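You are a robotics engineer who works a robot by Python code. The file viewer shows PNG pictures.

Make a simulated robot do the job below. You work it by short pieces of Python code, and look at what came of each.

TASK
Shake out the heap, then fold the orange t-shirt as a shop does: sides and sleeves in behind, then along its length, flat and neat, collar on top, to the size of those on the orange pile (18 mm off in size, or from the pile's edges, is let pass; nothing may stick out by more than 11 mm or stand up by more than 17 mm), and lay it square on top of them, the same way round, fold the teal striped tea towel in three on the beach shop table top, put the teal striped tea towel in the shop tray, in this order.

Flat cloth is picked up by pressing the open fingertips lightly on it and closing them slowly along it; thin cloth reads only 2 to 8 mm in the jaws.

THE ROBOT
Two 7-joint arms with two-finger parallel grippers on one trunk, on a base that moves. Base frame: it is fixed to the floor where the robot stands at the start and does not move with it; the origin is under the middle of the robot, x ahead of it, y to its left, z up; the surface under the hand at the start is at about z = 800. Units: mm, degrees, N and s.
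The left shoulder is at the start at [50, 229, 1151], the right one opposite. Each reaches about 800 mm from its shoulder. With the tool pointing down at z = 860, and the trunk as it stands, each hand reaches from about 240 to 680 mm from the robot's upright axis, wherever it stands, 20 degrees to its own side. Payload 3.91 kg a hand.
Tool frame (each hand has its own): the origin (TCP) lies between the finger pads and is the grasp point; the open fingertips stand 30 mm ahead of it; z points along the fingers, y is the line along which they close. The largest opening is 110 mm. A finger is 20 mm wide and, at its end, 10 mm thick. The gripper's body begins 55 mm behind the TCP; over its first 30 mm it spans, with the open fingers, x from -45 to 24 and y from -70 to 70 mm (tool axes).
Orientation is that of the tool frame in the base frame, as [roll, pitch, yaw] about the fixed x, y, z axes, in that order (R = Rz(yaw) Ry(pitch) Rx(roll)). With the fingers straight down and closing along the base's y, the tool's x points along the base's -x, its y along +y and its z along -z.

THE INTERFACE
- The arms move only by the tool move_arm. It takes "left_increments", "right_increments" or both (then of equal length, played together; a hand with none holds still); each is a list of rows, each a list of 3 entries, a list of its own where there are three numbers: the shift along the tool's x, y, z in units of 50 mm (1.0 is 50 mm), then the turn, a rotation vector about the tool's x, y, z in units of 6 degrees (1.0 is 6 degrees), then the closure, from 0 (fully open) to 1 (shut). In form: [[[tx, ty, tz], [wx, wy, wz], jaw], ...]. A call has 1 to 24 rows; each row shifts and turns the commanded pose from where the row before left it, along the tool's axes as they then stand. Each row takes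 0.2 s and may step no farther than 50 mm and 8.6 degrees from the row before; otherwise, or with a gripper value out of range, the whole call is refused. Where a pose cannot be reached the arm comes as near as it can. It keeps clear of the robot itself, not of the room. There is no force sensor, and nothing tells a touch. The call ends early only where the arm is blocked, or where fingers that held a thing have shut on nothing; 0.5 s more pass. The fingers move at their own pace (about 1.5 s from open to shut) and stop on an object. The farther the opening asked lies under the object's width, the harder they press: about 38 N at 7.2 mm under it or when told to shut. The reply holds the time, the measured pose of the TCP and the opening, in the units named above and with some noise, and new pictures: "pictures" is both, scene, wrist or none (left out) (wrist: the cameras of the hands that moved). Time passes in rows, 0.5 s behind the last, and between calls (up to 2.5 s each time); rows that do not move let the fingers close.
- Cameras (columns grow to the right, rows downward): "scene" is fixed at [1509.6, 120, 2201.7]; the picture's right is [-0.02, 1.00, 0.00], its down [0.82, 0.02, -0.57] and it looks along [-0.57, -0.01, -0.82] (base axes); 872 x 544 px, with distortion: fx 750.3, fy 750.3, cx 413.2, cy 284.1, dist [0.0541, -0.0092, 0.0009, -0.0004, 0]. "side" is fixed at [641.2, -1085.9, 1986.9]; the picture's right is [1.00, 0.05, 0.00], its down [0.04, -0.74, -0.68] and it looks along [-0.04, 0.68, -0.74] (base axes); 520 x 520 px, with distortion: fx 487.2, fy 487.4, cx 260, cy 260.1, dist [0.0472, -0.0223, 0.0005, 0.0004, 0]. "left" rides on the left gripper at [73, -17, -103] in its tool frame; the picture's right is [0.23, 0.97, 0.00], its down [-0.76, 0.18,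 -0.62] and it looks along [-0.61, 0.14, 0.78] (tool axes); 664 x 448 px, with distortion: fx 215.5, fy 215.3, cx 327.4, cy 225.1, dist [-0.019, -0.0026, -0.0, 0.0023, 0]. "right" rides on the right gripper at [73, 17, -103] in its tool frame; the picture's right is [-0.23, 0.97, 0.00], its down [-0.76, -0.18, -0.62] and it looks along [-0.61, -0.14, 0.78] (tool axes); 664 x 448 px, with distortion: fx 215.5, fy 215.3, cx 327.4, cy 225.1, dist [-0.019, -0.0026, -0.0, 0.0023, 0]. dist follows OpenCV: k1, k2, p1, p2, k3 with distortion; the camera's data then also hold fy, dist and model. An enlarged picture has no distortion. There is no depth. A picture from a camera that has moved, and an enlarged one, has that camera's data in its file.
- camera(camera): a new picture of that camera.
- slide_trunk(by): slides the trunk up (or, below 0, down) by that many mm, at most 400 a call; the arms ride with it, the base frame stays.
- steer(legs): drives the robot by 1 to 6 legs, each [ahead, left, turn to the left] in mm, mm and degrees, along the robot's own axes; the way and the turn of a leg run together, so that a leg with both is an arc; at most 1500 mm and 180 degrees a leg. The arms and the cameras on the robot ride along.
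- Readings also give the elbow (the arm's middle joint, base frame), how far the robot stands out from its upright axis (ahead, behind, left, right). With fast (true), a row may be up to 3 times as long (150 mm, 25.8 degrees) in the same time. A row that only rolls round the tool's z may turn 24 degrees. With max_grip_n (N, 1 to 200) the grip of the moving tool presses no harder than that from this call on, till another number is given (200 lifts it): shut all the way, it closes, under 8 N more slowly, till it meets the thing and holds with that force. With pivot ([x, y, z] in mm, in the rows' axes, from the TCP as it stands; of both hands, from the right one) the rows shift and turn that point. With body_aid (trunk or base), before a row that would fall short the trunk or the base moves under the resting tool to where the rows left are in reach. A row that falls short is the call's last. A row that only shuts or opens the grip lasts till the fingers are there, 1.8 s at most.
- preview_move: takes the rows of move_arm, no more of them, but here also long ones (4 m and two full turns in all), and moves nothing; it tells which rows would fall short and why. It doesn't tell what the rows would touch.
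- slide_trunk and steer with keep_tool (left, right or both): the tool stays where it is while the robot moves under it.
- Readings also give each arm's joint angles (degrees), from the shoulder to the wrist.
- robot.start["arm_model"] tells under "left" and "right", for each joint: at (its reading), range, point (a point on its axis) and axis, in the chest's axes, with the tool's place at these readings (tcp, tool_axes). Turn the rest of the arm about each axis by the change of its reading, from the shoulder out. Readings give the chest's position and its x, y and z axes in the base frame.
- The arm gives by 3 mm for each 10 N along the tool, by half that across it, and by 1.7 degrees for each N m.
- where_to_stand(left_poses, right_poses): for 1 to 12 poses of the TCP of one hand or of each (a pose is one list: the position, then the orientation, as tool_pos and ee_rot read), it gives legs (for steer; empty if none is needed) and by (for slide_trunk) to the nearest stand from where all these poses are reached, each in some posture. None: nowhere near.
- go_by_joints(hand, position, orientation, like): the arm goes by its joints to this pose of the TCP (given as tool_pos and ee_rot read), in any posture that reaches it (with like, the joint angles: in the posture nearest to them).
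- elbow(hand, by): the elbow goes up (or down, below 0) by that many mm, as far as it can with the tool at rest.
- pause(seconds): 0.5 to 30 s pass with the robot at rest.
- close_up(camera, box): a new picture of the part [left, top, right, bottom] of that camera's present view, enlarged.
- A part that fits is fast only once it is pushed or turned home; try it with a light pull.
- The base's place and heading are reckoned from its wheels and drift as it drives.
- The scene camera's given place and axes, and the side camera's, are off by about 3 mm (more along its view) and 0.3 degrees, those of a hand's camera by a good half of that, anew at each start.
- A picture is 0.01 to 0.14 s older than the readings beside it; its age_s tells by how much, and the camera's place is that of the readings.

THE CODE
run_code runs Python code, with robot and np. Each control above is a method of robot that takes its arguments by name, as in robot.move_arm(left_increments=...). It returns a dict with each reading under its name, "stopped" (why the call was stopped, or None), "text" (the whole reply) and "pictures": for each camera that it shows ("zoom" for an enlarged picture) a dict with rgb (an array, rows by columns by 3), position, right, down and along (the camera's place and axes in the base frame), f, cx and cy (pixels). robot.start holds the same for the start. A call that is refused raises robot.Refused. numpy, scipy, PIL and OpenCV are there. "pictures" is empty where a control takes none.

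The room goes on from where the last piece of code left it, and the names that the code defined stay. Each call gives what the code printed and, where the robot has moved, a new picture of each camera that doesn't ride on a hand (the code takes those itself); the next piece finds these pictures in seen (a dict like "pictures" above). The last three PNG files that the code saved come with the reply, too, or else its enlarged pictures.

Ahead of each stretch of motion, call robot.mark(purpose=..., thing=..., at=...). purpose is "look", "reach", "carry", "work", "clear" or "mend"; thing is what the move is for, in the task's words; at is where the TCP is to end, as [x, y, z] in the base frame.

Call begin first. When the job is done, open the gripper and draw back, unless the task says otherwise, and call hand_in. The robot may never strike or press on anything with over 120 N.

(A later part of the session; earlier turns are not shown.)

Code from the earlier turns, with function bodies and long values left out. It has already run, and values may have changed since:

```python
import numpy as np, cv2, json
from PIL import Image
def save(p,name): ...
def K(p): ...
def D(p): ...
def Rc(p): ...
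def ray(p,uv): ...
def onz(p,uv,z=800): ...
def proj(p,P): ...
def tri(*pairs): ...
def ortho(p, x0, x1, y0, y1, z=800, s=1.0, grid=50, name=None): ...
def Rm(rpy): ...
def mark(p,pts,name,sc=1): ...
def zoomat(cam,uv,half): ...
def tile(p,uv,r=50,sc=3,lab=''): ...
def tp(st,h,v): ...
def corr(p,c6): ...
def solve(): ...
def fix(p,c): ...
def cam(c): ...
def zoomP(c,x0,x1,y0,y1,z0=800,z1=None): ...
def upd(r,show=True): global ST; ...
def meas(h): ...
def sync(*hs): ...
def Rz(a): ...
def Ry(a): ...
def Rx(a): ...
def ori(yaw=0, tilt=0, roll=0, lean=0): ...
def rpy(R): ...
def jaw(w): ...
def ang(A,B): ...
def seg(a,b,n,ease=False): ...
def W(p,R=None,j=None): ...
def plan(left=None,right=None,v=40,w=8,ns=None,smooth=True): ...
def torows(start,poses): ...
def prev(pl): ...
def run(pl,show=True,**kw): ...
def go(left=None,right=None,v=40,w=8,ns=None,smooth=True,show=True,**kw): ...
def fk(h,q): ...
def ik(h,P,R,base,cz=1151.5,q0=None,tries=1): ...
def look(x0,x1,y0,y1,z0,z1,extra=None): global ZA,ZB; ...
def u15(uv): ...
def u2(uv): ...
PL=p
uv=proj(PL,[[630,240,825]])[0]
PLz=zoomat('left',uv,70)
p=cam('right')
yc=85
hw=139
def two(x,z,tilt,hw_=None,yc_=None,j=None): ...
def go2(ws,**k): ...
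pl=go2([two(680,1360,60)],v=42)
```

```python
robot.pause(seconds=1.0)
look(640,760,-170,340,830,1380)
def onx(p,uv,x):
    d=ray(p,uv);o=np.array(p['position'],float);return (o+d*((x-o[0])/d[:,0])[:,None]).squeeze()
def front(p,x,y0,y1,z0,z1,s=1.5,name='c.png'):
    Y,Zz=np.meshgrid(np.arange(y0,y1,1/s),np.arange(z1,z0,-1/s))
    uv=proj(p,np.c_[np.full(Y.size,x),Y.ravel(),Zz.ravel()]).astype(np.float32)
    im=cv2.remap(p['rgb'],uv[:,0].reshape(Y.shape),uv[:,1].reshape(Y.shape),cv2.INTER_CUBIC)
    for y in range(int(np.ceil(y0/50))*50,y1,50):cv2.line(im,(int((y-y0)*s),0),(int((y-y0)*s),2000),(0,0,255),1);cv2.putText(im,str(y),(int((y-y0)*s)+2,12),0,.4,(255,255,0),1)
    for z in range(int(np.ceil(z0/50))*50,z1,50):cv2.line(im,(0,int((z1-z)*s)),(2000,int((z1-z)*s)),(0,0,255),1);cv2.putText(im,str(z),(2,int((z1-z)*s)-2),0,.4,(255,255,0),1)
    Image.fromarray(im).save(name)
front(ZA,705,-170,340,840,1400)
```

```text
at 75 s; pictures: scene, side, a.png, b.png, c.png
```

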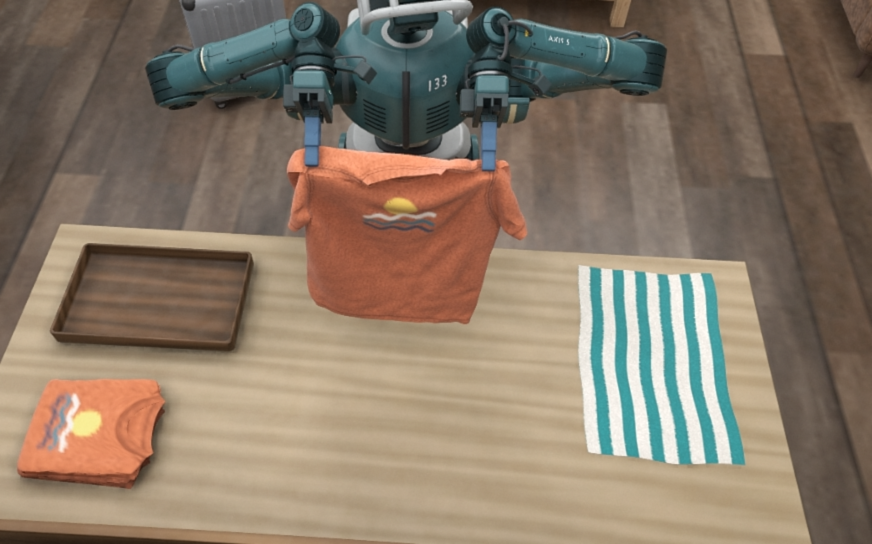

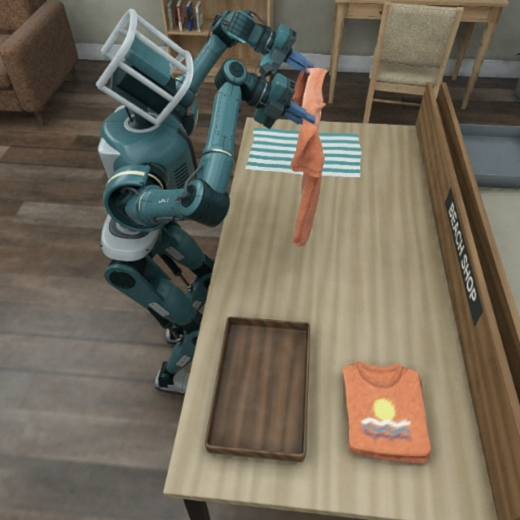

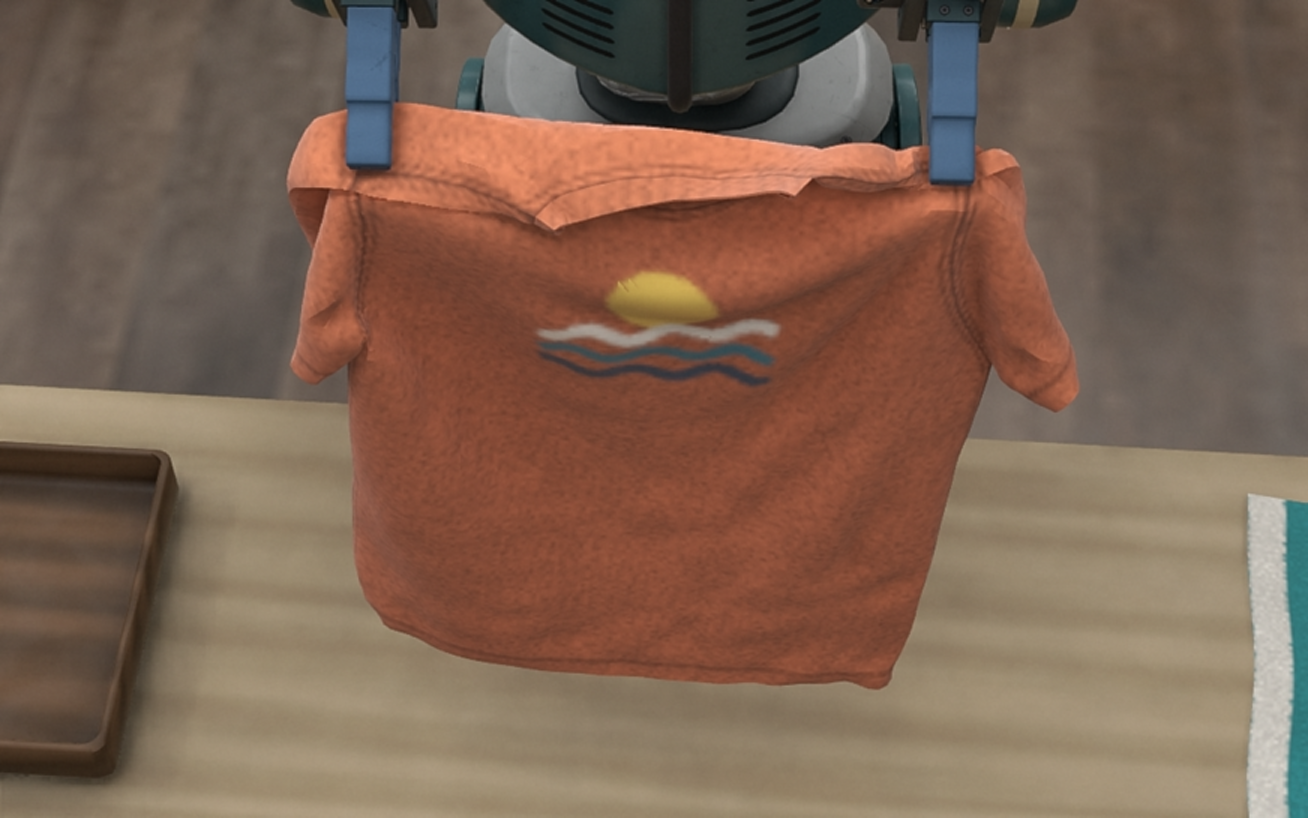

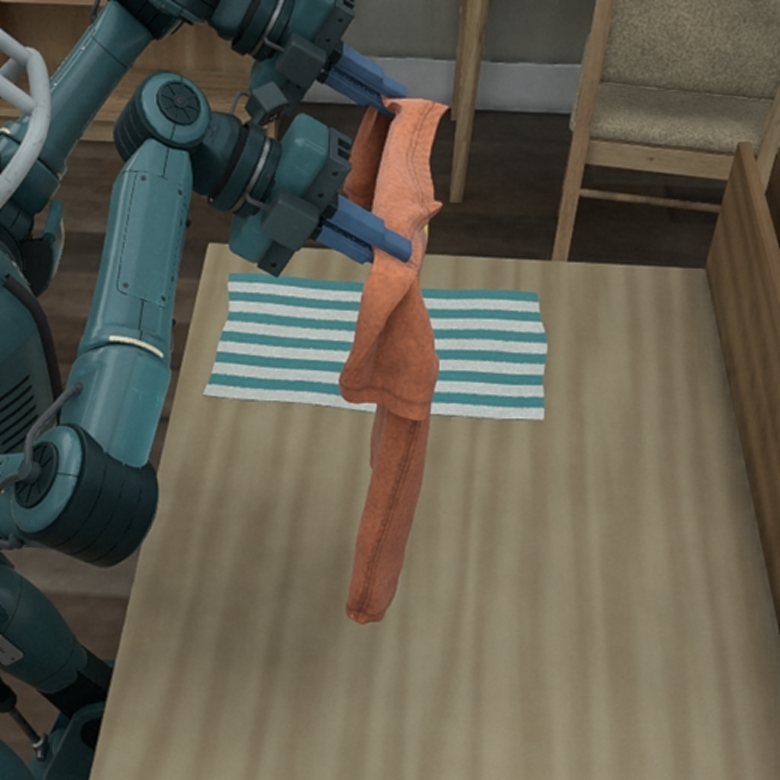

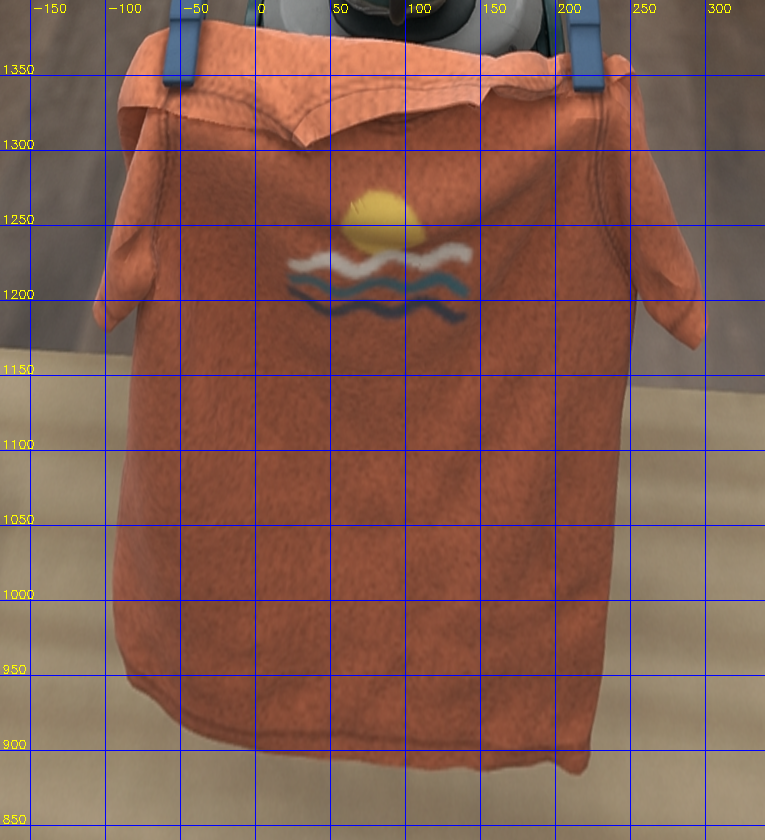

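```python
TH=-2.6;O=np.array([433.7,85,800.]);U=Rz(TH)[:,0];V=Rz(TH)[:,1];Zv=np.array([0,0,1.])
def T(u,v,h):return O+u*U+v*V+h*Zv
def toT(P):d=np.array(P,float)-O;return np.array([d@U,d@V,d[...,2]]).T
def tip(P,R,j=None):return W(np.array(P,float)-30*R[:,2],R,j)
def lay(u,h,tilt,du=0,dh=0,hw_=139):
    R=ori(TH,tilt,-90);return tip(T(u,hw_,h),R),tip(T(u-du,-hw_,h-dh),R)
robot.mark(purpose='work',thing='orange t-shirt',at=lay(385,45,35)[0][0].round().tolist())
upd(robot.steer(legs=[[-78,0,-2.5]]));sync()
ws=[lay(-25,530,32,0,15),lay(-28,385,25,0,15),lay(120,315,28,5,13),lay(250,180,32,11,9),lay(340,85,35,14,5),lay(385,48,35,15,2)]
pl=go2(ws,v=[35,35,35,35,28,20]);prev(pl)
```

```text
t 76.1 stopped: None base [137.4, 89.3, -2.2] chest z 1152.1
  left [605.0, 203.6, 1360.5] [119.9, 0.0, 87.2] w 3.4 q [135, 38, -82, 106, 78, -91, -24] elb [386, 481, 1334]
  right [593.3, -71.8, 1359.7] [119.8, 0.0, 87.4] w 3.4 q [126, 37, -71, 106, -108, 99, -25] elb [380, -323, 1309]
30 rows: every row is in reach
at 76 s; pictures: scene, side
```

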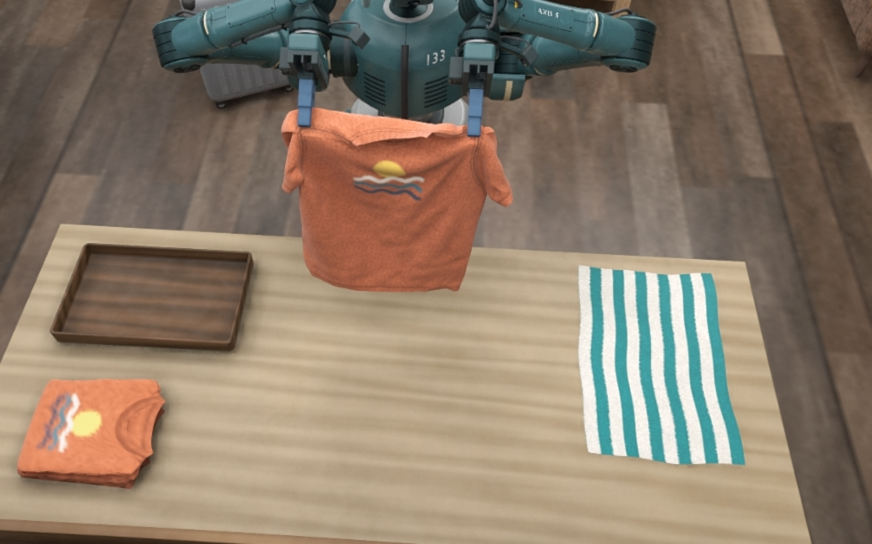

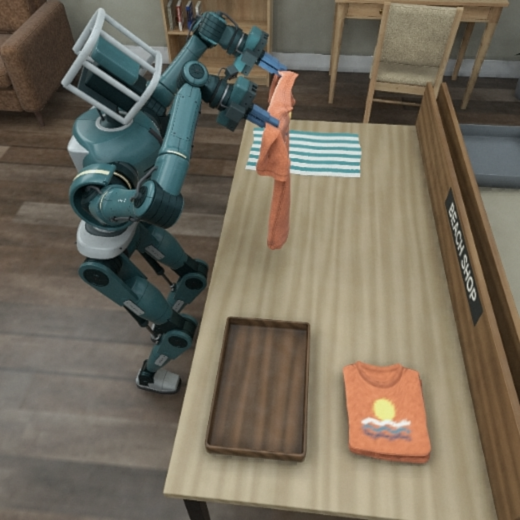

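```python
run(go2(ws[:2],v=[28,22]))
look(380,500,-170,340,700,1200)
```

```text
t 82.5 stopped: None base [137.0, 89.3, -2.2] chest z 1152.3
  left [399.0, 225.0, 1211.9] [154.8, 0.1, 87.6] w 3.4 q [141, 48, -78, 134, 124, -98, 1] elb [344, 523, 1329]
  right [387.4, -51.8, 1196.6] [154.9, -0.1, 87.2] w 3.4 q [139, 43, -78, 135, -58, 96, 7] elb [327, -346, 1337]
  err {'left': ([-0.4, -0.7, -0.3], np.float64(0.3)), 'right': ([0.6, 0.2, -0.6], np.float64(0.2))}
at 83 s; pictures: scene, side, a.png, b.png
```

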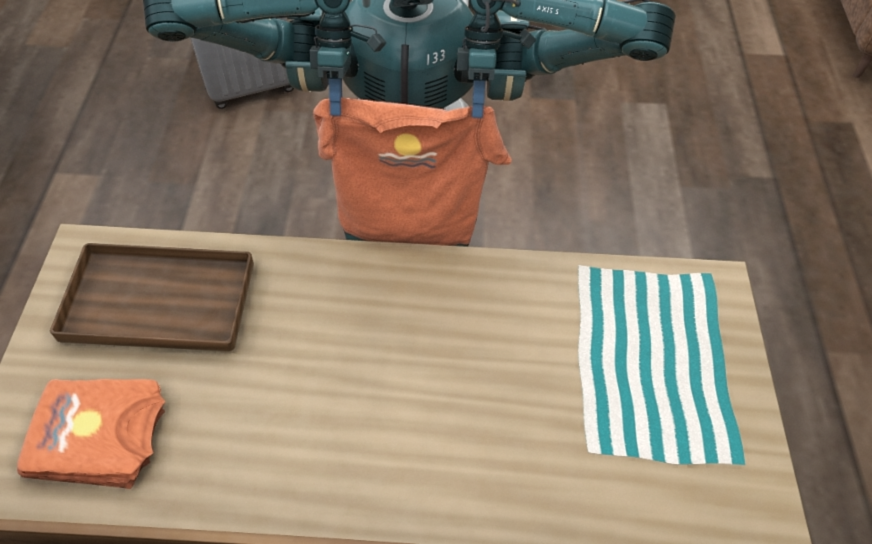

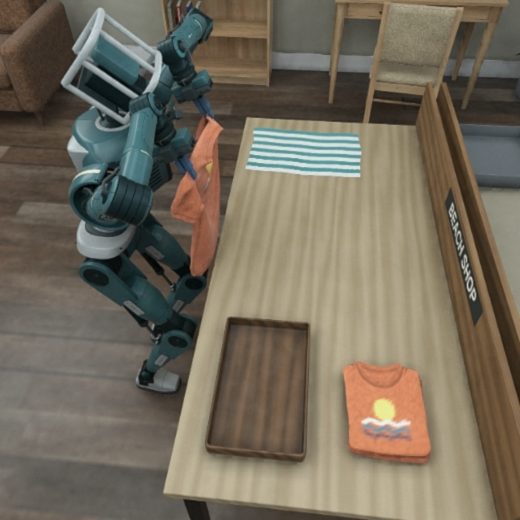

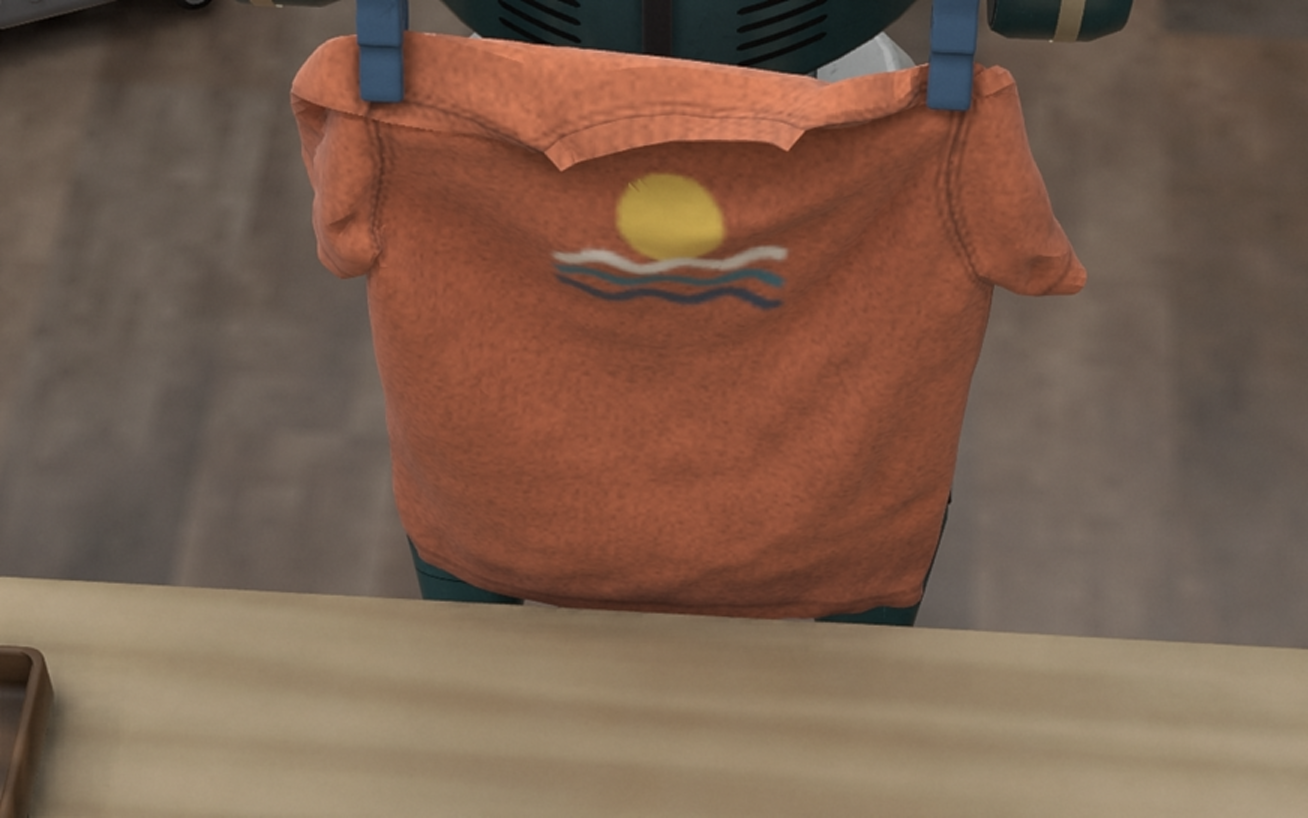

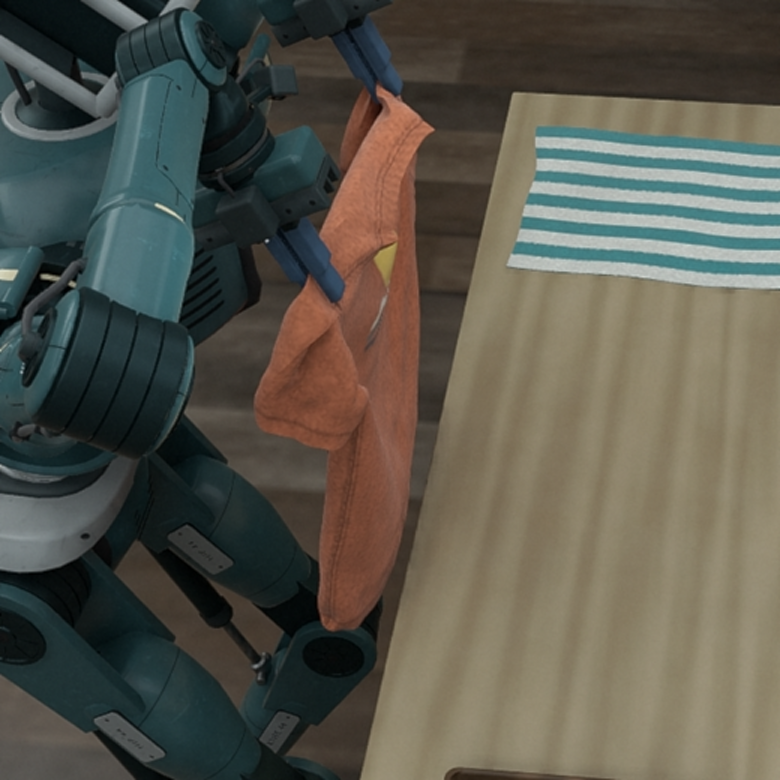

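```python
run(go2(ws[2:],v=[30,32,28,18]))
look(380,930,-200,380,800,860)
ortho(ZA,370,950,-220,390,z=803,s=1.6,grid=50,name='c.png')
```

```text
t 89.3 stopped: None base [137.0, 89.4, -2.2] chest z 1151.4
  left [806.7, 207.1, 872.5] [145.0, 0.2, 87.6] w 3.4 q [87, 24, -109, 70, 62, -49, -27] elb [494, 408, 1128]
  right [780.4, -69.5, 870.5] [145.3, 0.0, 87.3] w 3.4 q [88, 22, -111, 73, -120, 50, -21] elb [469, -258, 1134]
  err {'left': ([-0.7, -0.1, -0.1], np.float64(0.3)), 'right': ([0.6, 0.4, -0.1], np.float64(0.3))}
at 90 s; pictures: scene, side, a.png, b.png, c.png
```

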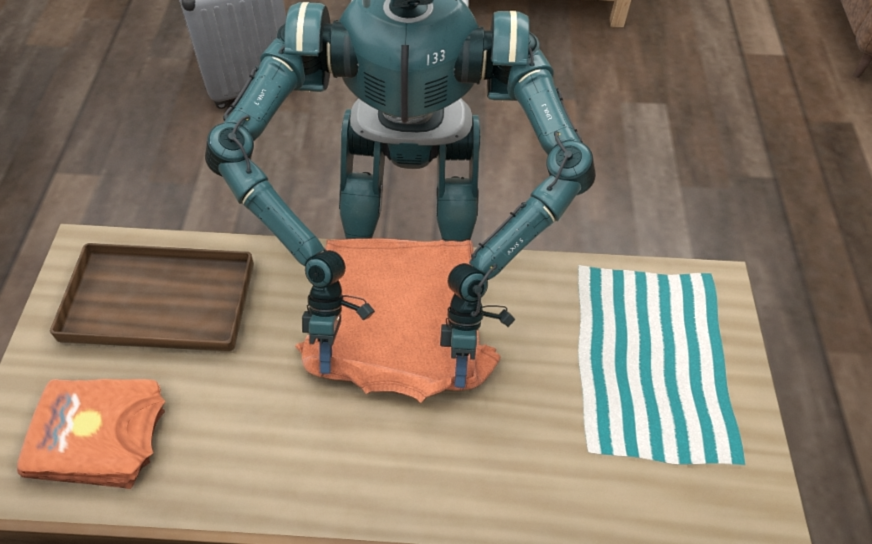

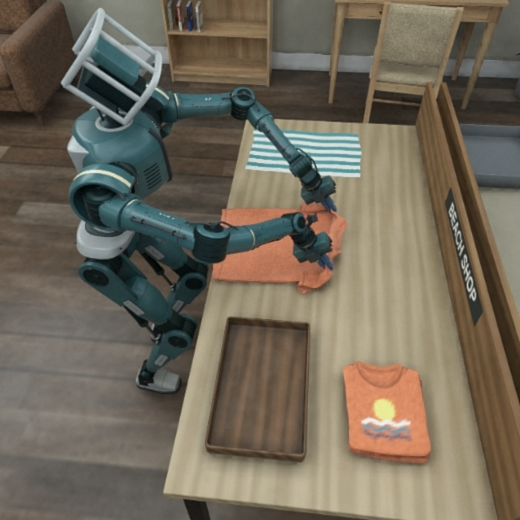

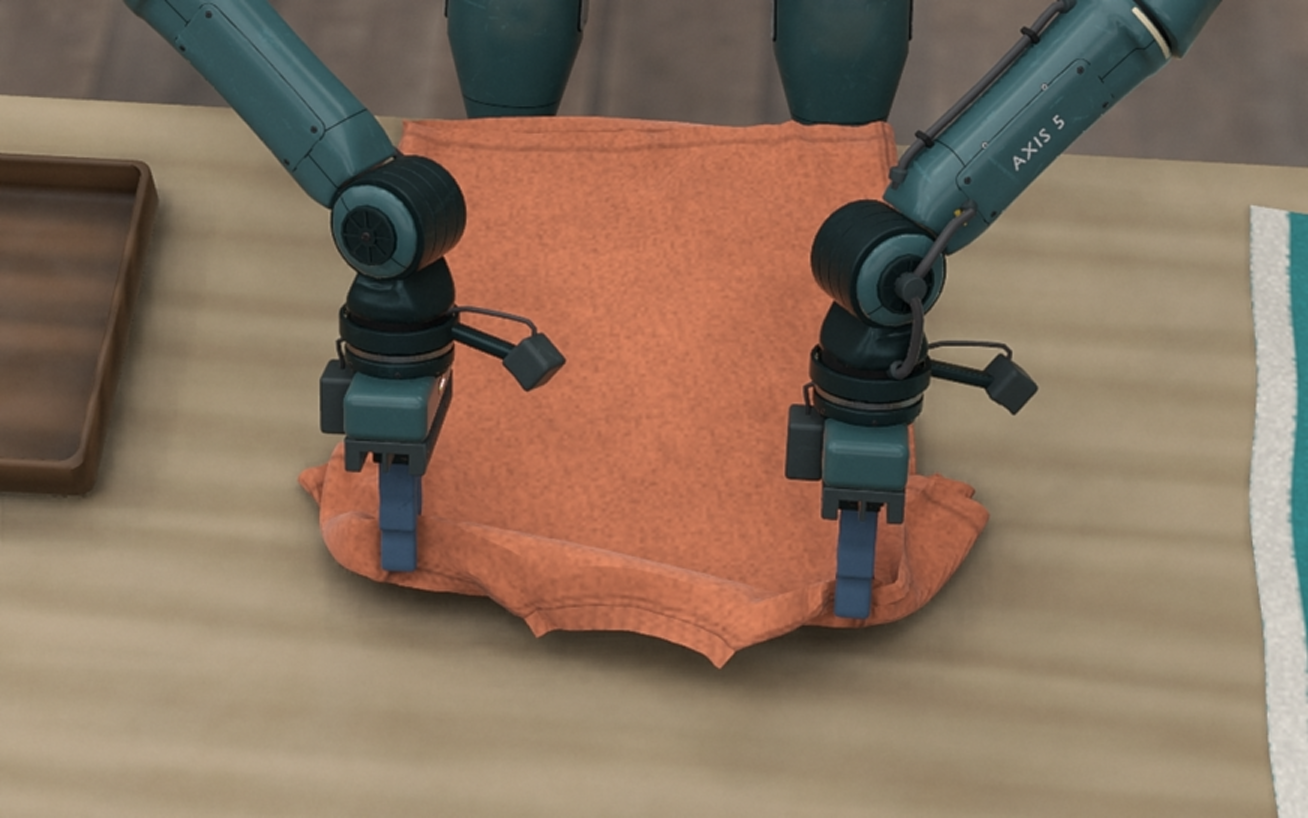

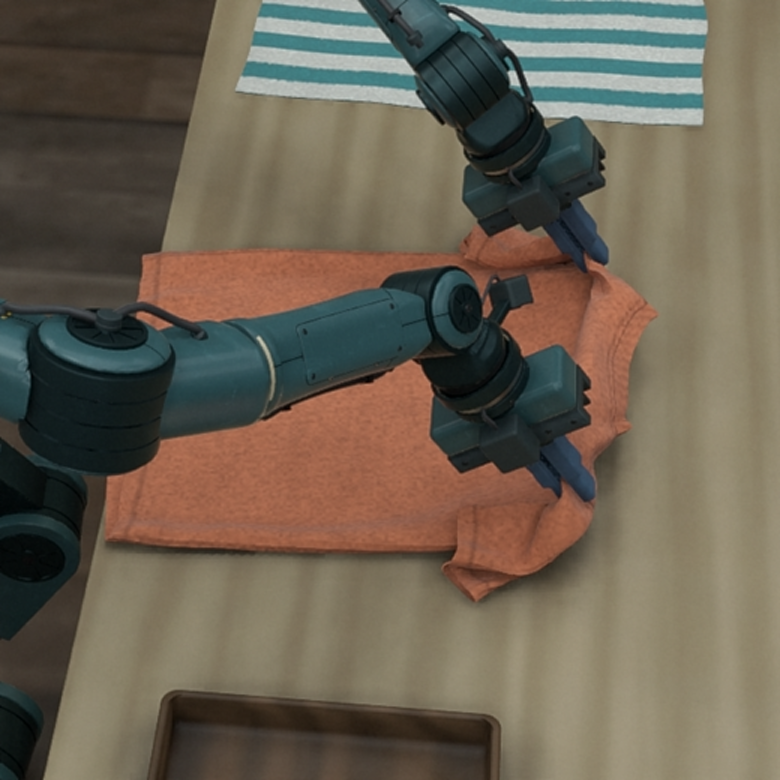

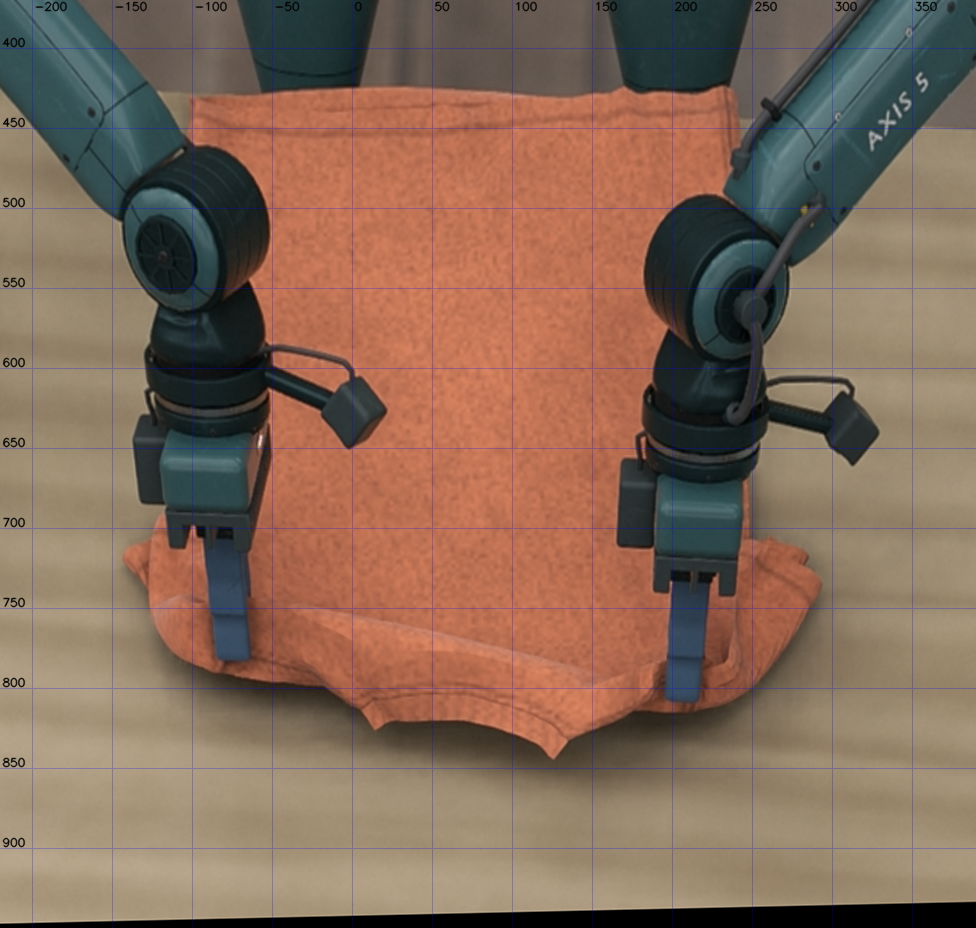

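```python
robot.mark(purpose='work',thing='orange t-shirt',at=lay(398,12,33)[0][0].round().tolist())
run(go2([lay(398,14,33,22,0)],v=12),show=False)
go(right=[W(None,None,jaw(34))],ns=[1],show=False)
robot.mark(purpose='reach',thing='orange t-shirt',at=[795,-72,895])
go(right=[tip(T(386,-142,70),ori(TH,30,-90),jaw(40))],v=20)
look(660,930,-200,330,800,850)
p=cam('right');PR=p;Image.fromarray(cv2.resize(p['rgb'],None,fx=2,fy=2,interpolation=cv2.INTER_CUBIC)).save('c.png')
```

```text
t 93.8 stopped: None base [137.0, 89.4, -2.2] chest z 1155.5
  left [822.1, 206.8, 838.2] [146.8, 0.1, 87.6] w 3.4 q [83, 19, -110, 58, 66, -45, -33] elb [498, 383, 1110]
  right [798.3, -73.7, 895.6] [149.9, -0.2, 87.3] w 41.1 q [89, 20, -108, 65, -108, 53, -34] elb [474, -245, 1146]
  err {'right': ([0.4, -0.0, -0.4], np.float64(0.2))}
at 94 s; pictures: scene, side, a.png, b.png, c.png
```

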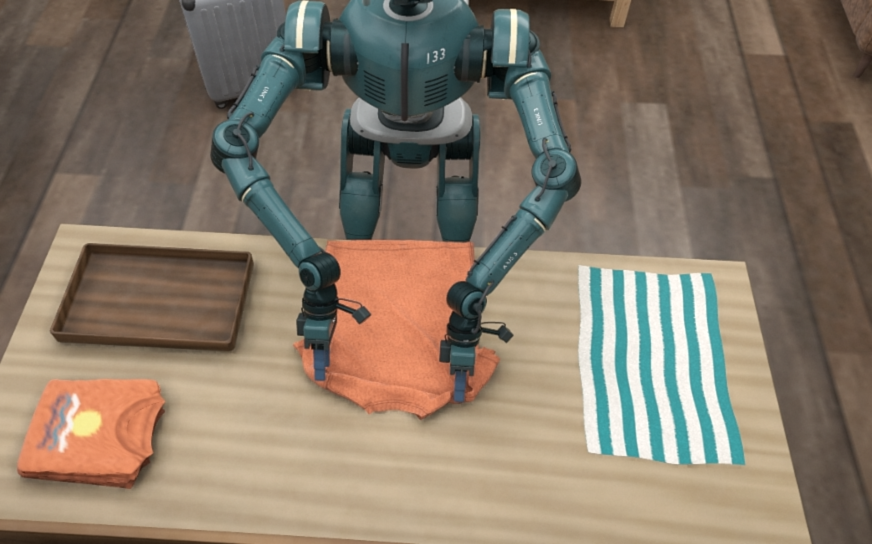

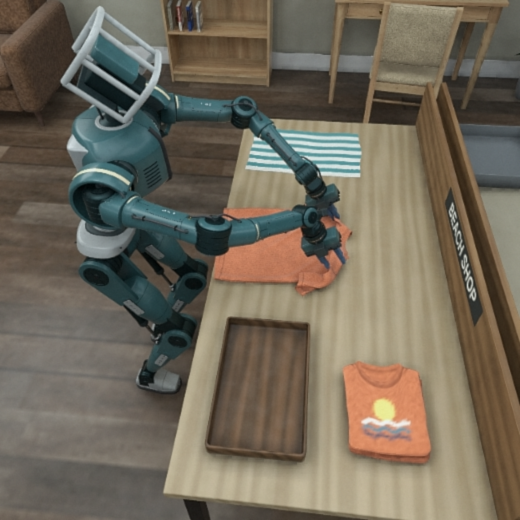

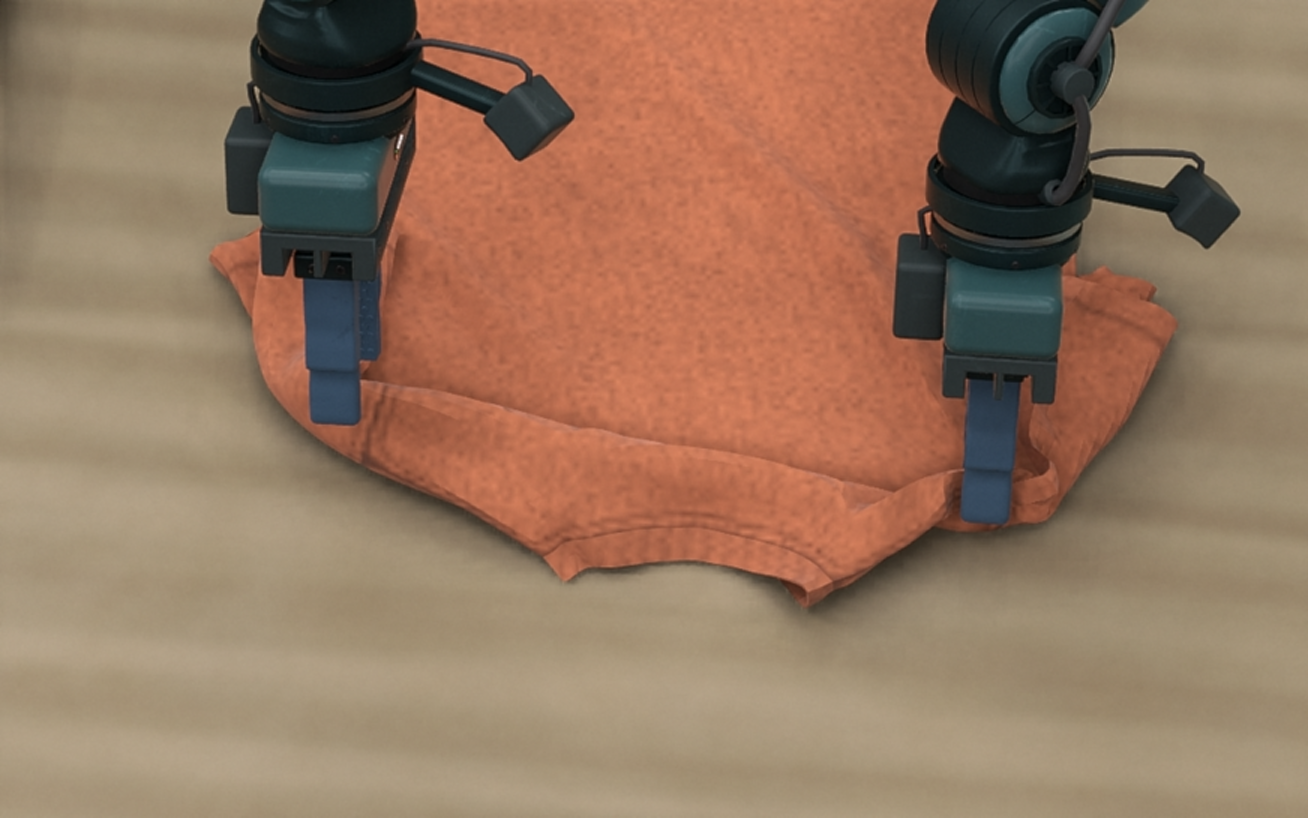

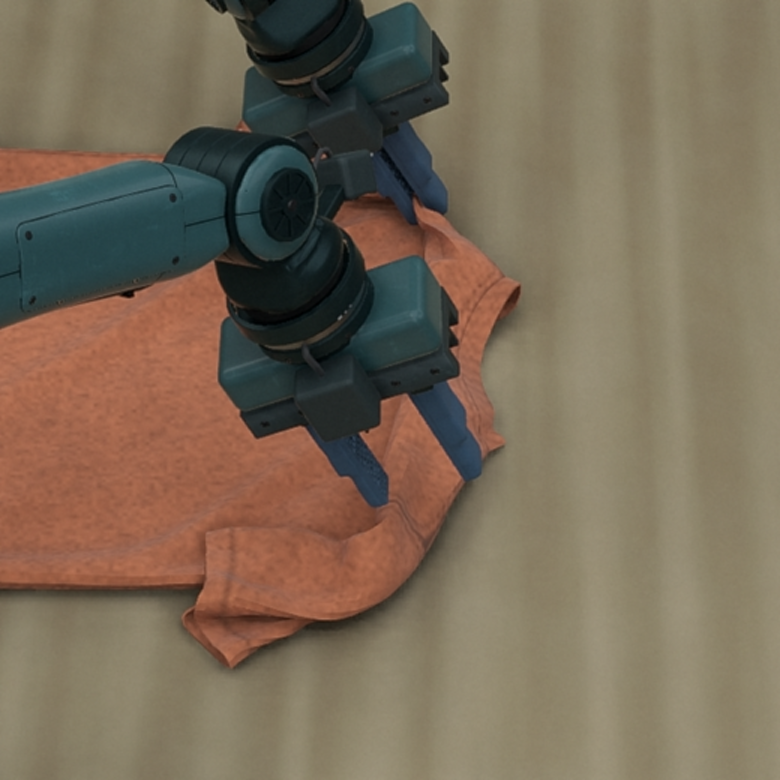

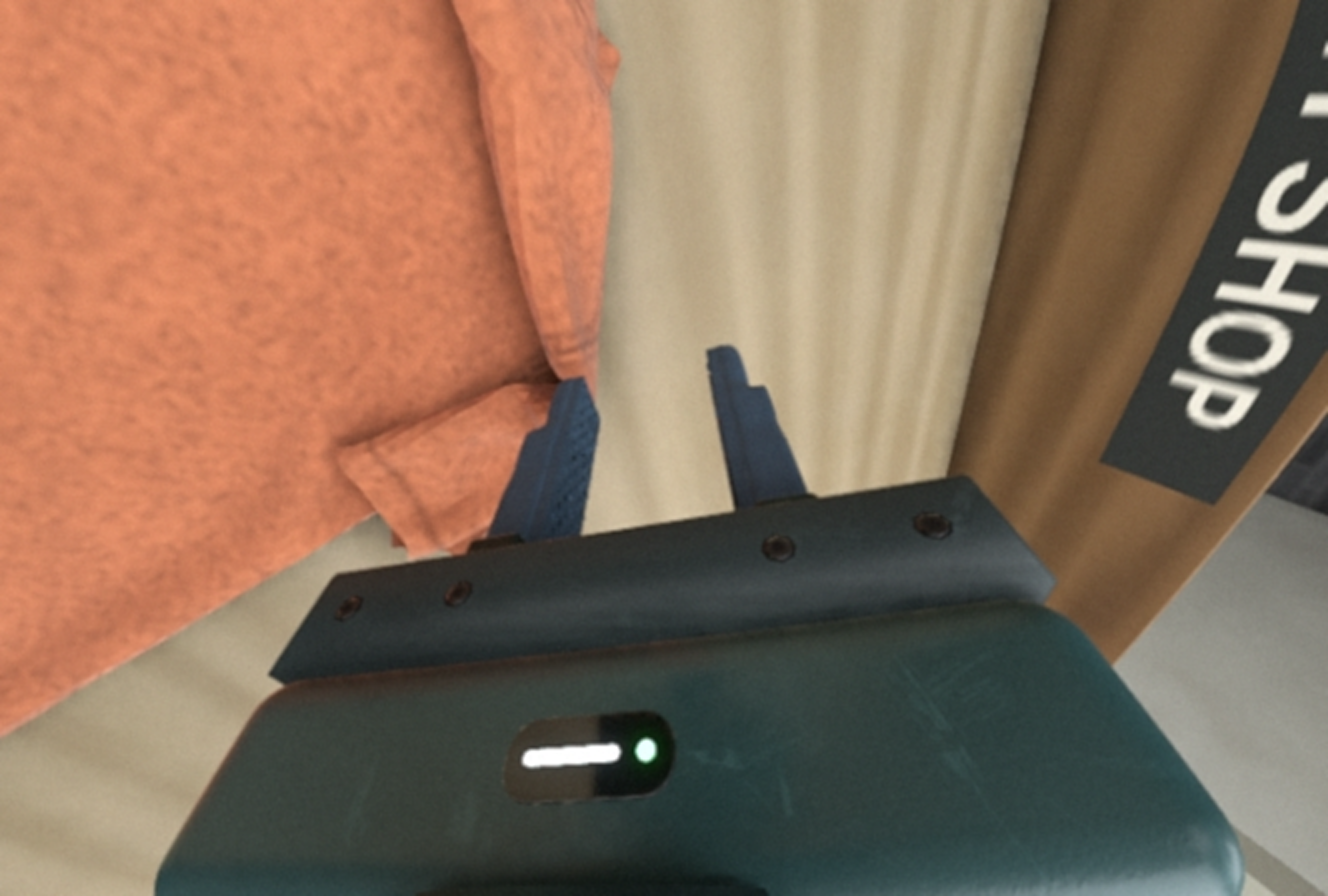

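```python
robot.mark(purpose='clear',thing='orange t-shirt',at=[815,210,895])
go(left=[W(None,None,jaw(34))],ns=[1],show=False)
robot.mark(purpose='reach',thing='orange t-shirt',at=[507,174,833])
pl=plan(left=[tip(T(398,142,65),ori(TH,30,-90),jaw(45)),W((640,185,915),ori(-40,12),jaw(90)),W((512,175,865),ori(0),jaw(100)),W((509,175,842))],
        right=[W((780,-70,905)),W((635,-45,915),ori(-40,12),jaw(90)),W((508,-36,865),ori(0),jaw(100)),W((505,-36,842))],v=[22,40,35,12])
prev(pl);run(pl)
look(400,930,-200,330,800,850)
ortho(ZA,390,930,-200,340,z=803,s=1.8,grid=50,name='c.png')
```

```text
19 rows: every row is in reach
t 99.7 stopped: None base [137.0, 89.4, -2.2] chest z 1151.1
  left [509.9, 175.7, 841.4] [179.9, 0.0, 180.0] w 99.6 q [84, 34, -106, 115, 76, -74, 86] elb [470, 461, 1117]
  right [505.7, -35.9, 841.2] [-180.0, 0.0, 179.9] w 99.6 q [93, 32, -117, 114, -99, 66, -98] elb [447, -303, 1156]
  err {'left': ([0.9, 0.7, -0.6], np.float64(0.1)), 'right': ([0.7, 0.1, -0.8], np.float64(0.1))}
at 100 s; pictures: scene, side, a.png, b.png, c.png
```

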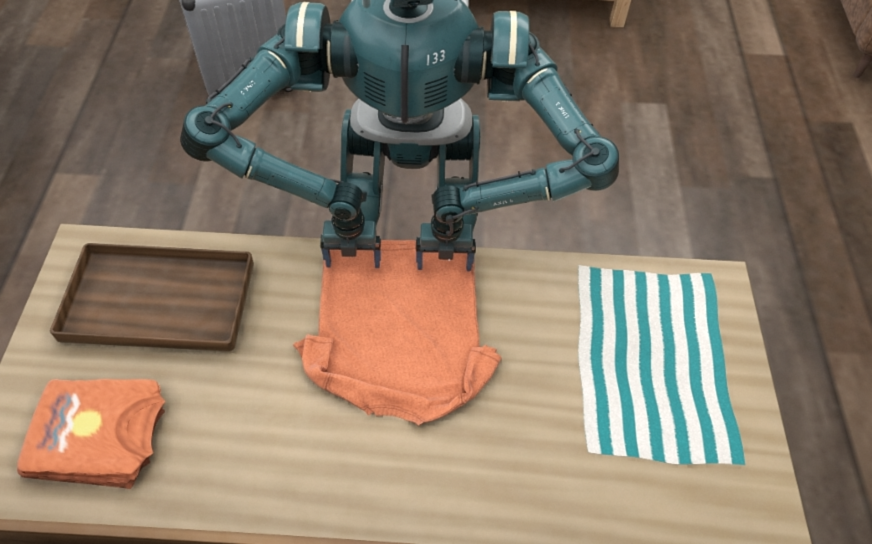

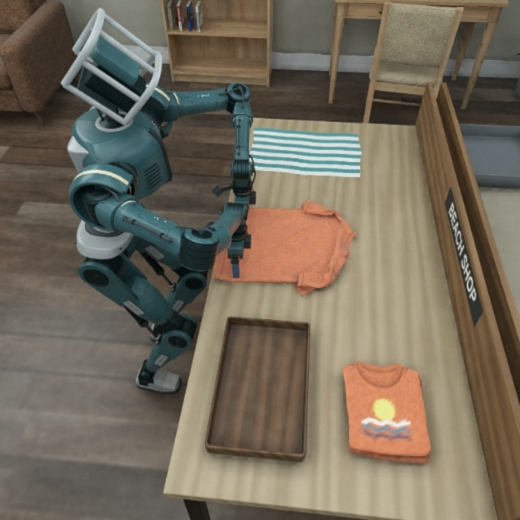

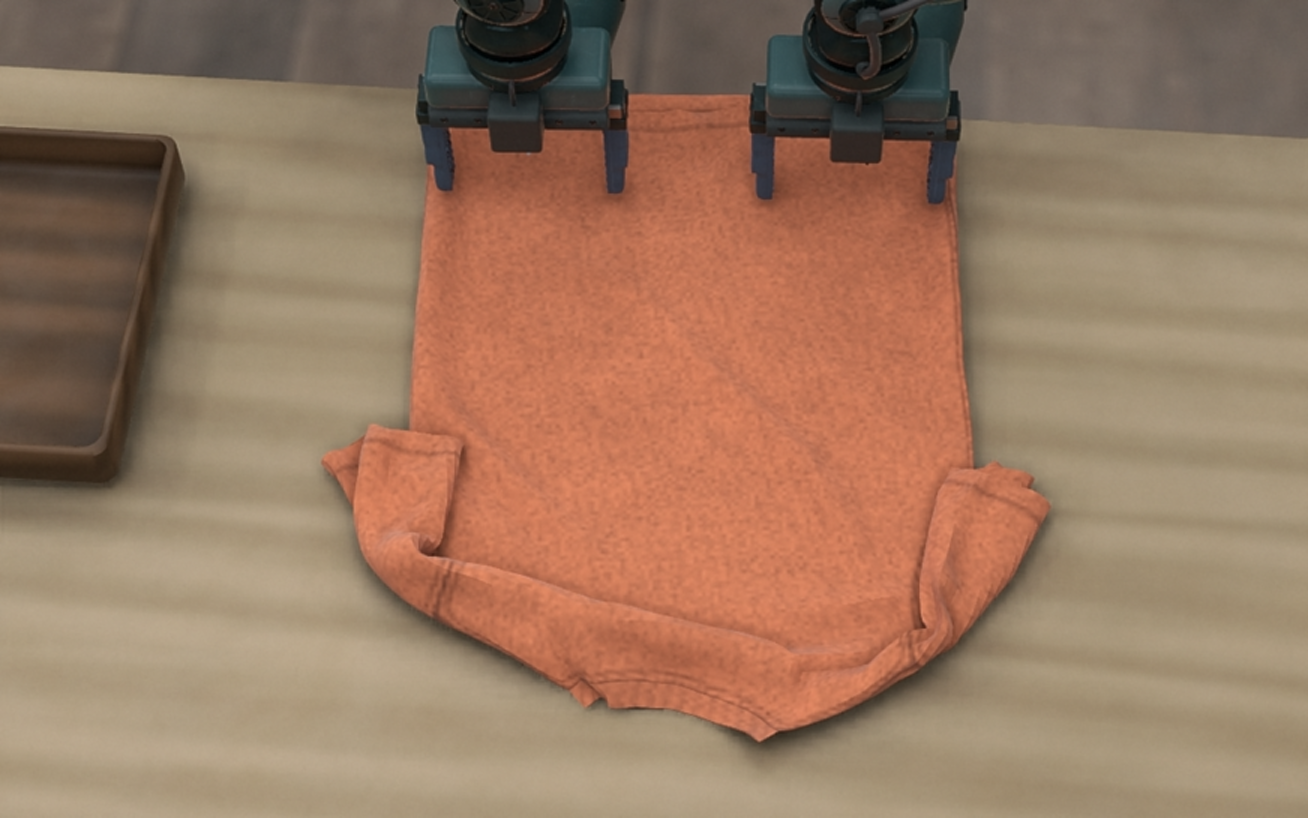

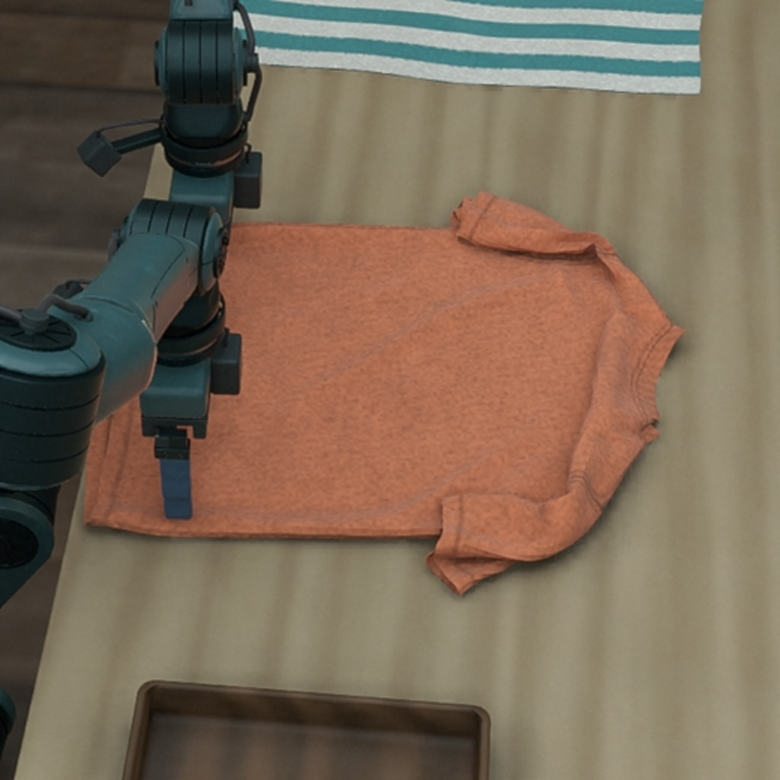

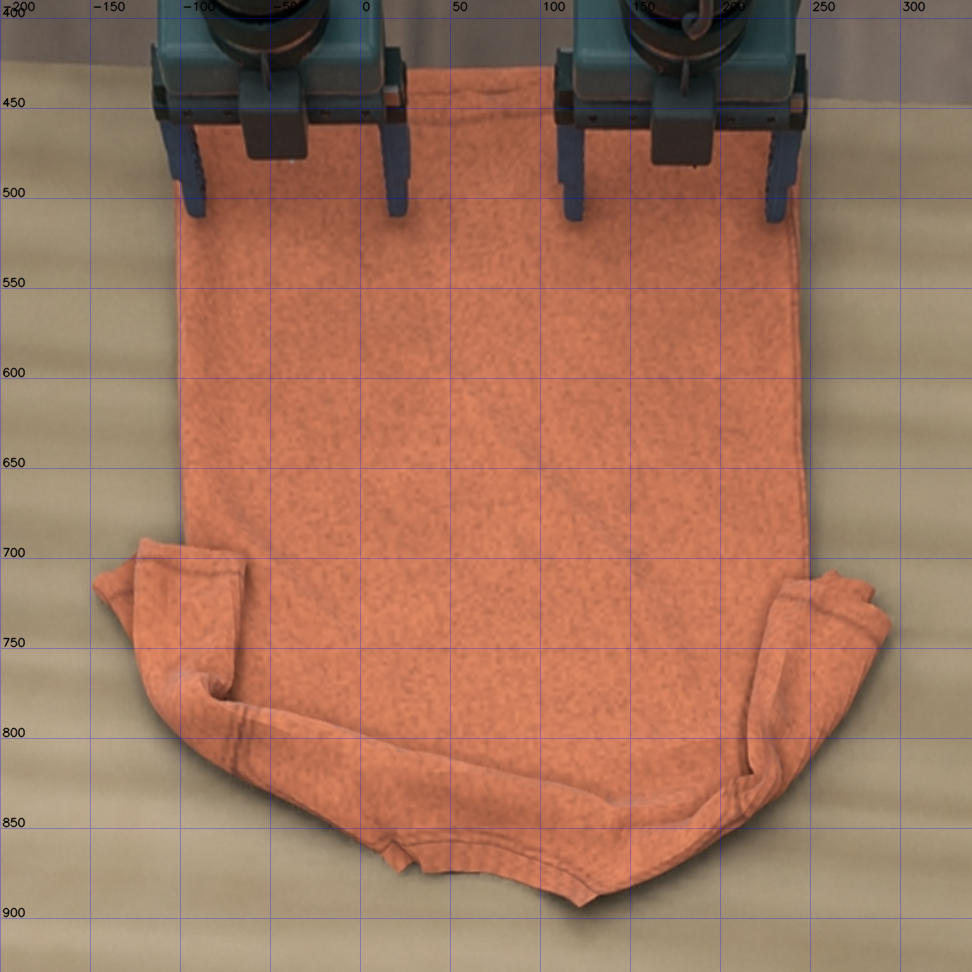

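```python
robot.mark(purpose='work',thing='orange t-shirt',at=[470,175,831])
go(left=[W((509,175,831))],right=[W((505,-36,831))],v=6)
go(left=[W((489,175,831))],right=[W((483,-36,831))],v=8)
look(380,930,-200,330,800,850)
ortho(ZA,380,930,-200,340,z=803,s=1.8,grid=50,name='c.png')
```

```text
t 100.6 stopped: None base [137.0, 89.4, -2.2] chest z 1151.3
  left [509.8, 175.8, 834.1] [179.8, 0.1, 180.0] w 99.3 q [83, 34, -107, 115, 75, -74, 86] elb [470, 460, 1113]
  right [505.8, -35.5, 832.3] [-179.9, 0.1, 179.9] w 99.6 q [92, 31, -117, 114, -100, 65, -98] elb [449, -301, 1150]
  err {'left': ([0.8, 0.8, 3.1], np.float64(0.2)), 'right': ([0.8, 0.5, 1.3], np.float64(0.2))}
t 101.6 stopped: None base [137.0, 89.3, -2.2] chest z 1152.2
  left [491.1, 175.5, 834.2] [179.9, 0.3, 180.0] w 99.6 q [82, 34, -107, 118, 73, -74, 90] elb [469, 462, 1111]
  right [485.7, -34.9, 832.5] [-179.9, 0.3, 179.9] w 99.6 q [92, 32, -119, 118, -102, 65, -94] elb [448, -303, 1153]
  err {'left': ([2.1, 0.5, 3.2], np.float64(0.3)), 'right': ([2.7, 1.1, 1.5], np.float64(0.3))}
at 102 s; pictures: scene, side, a.png, b.png, c.png
```

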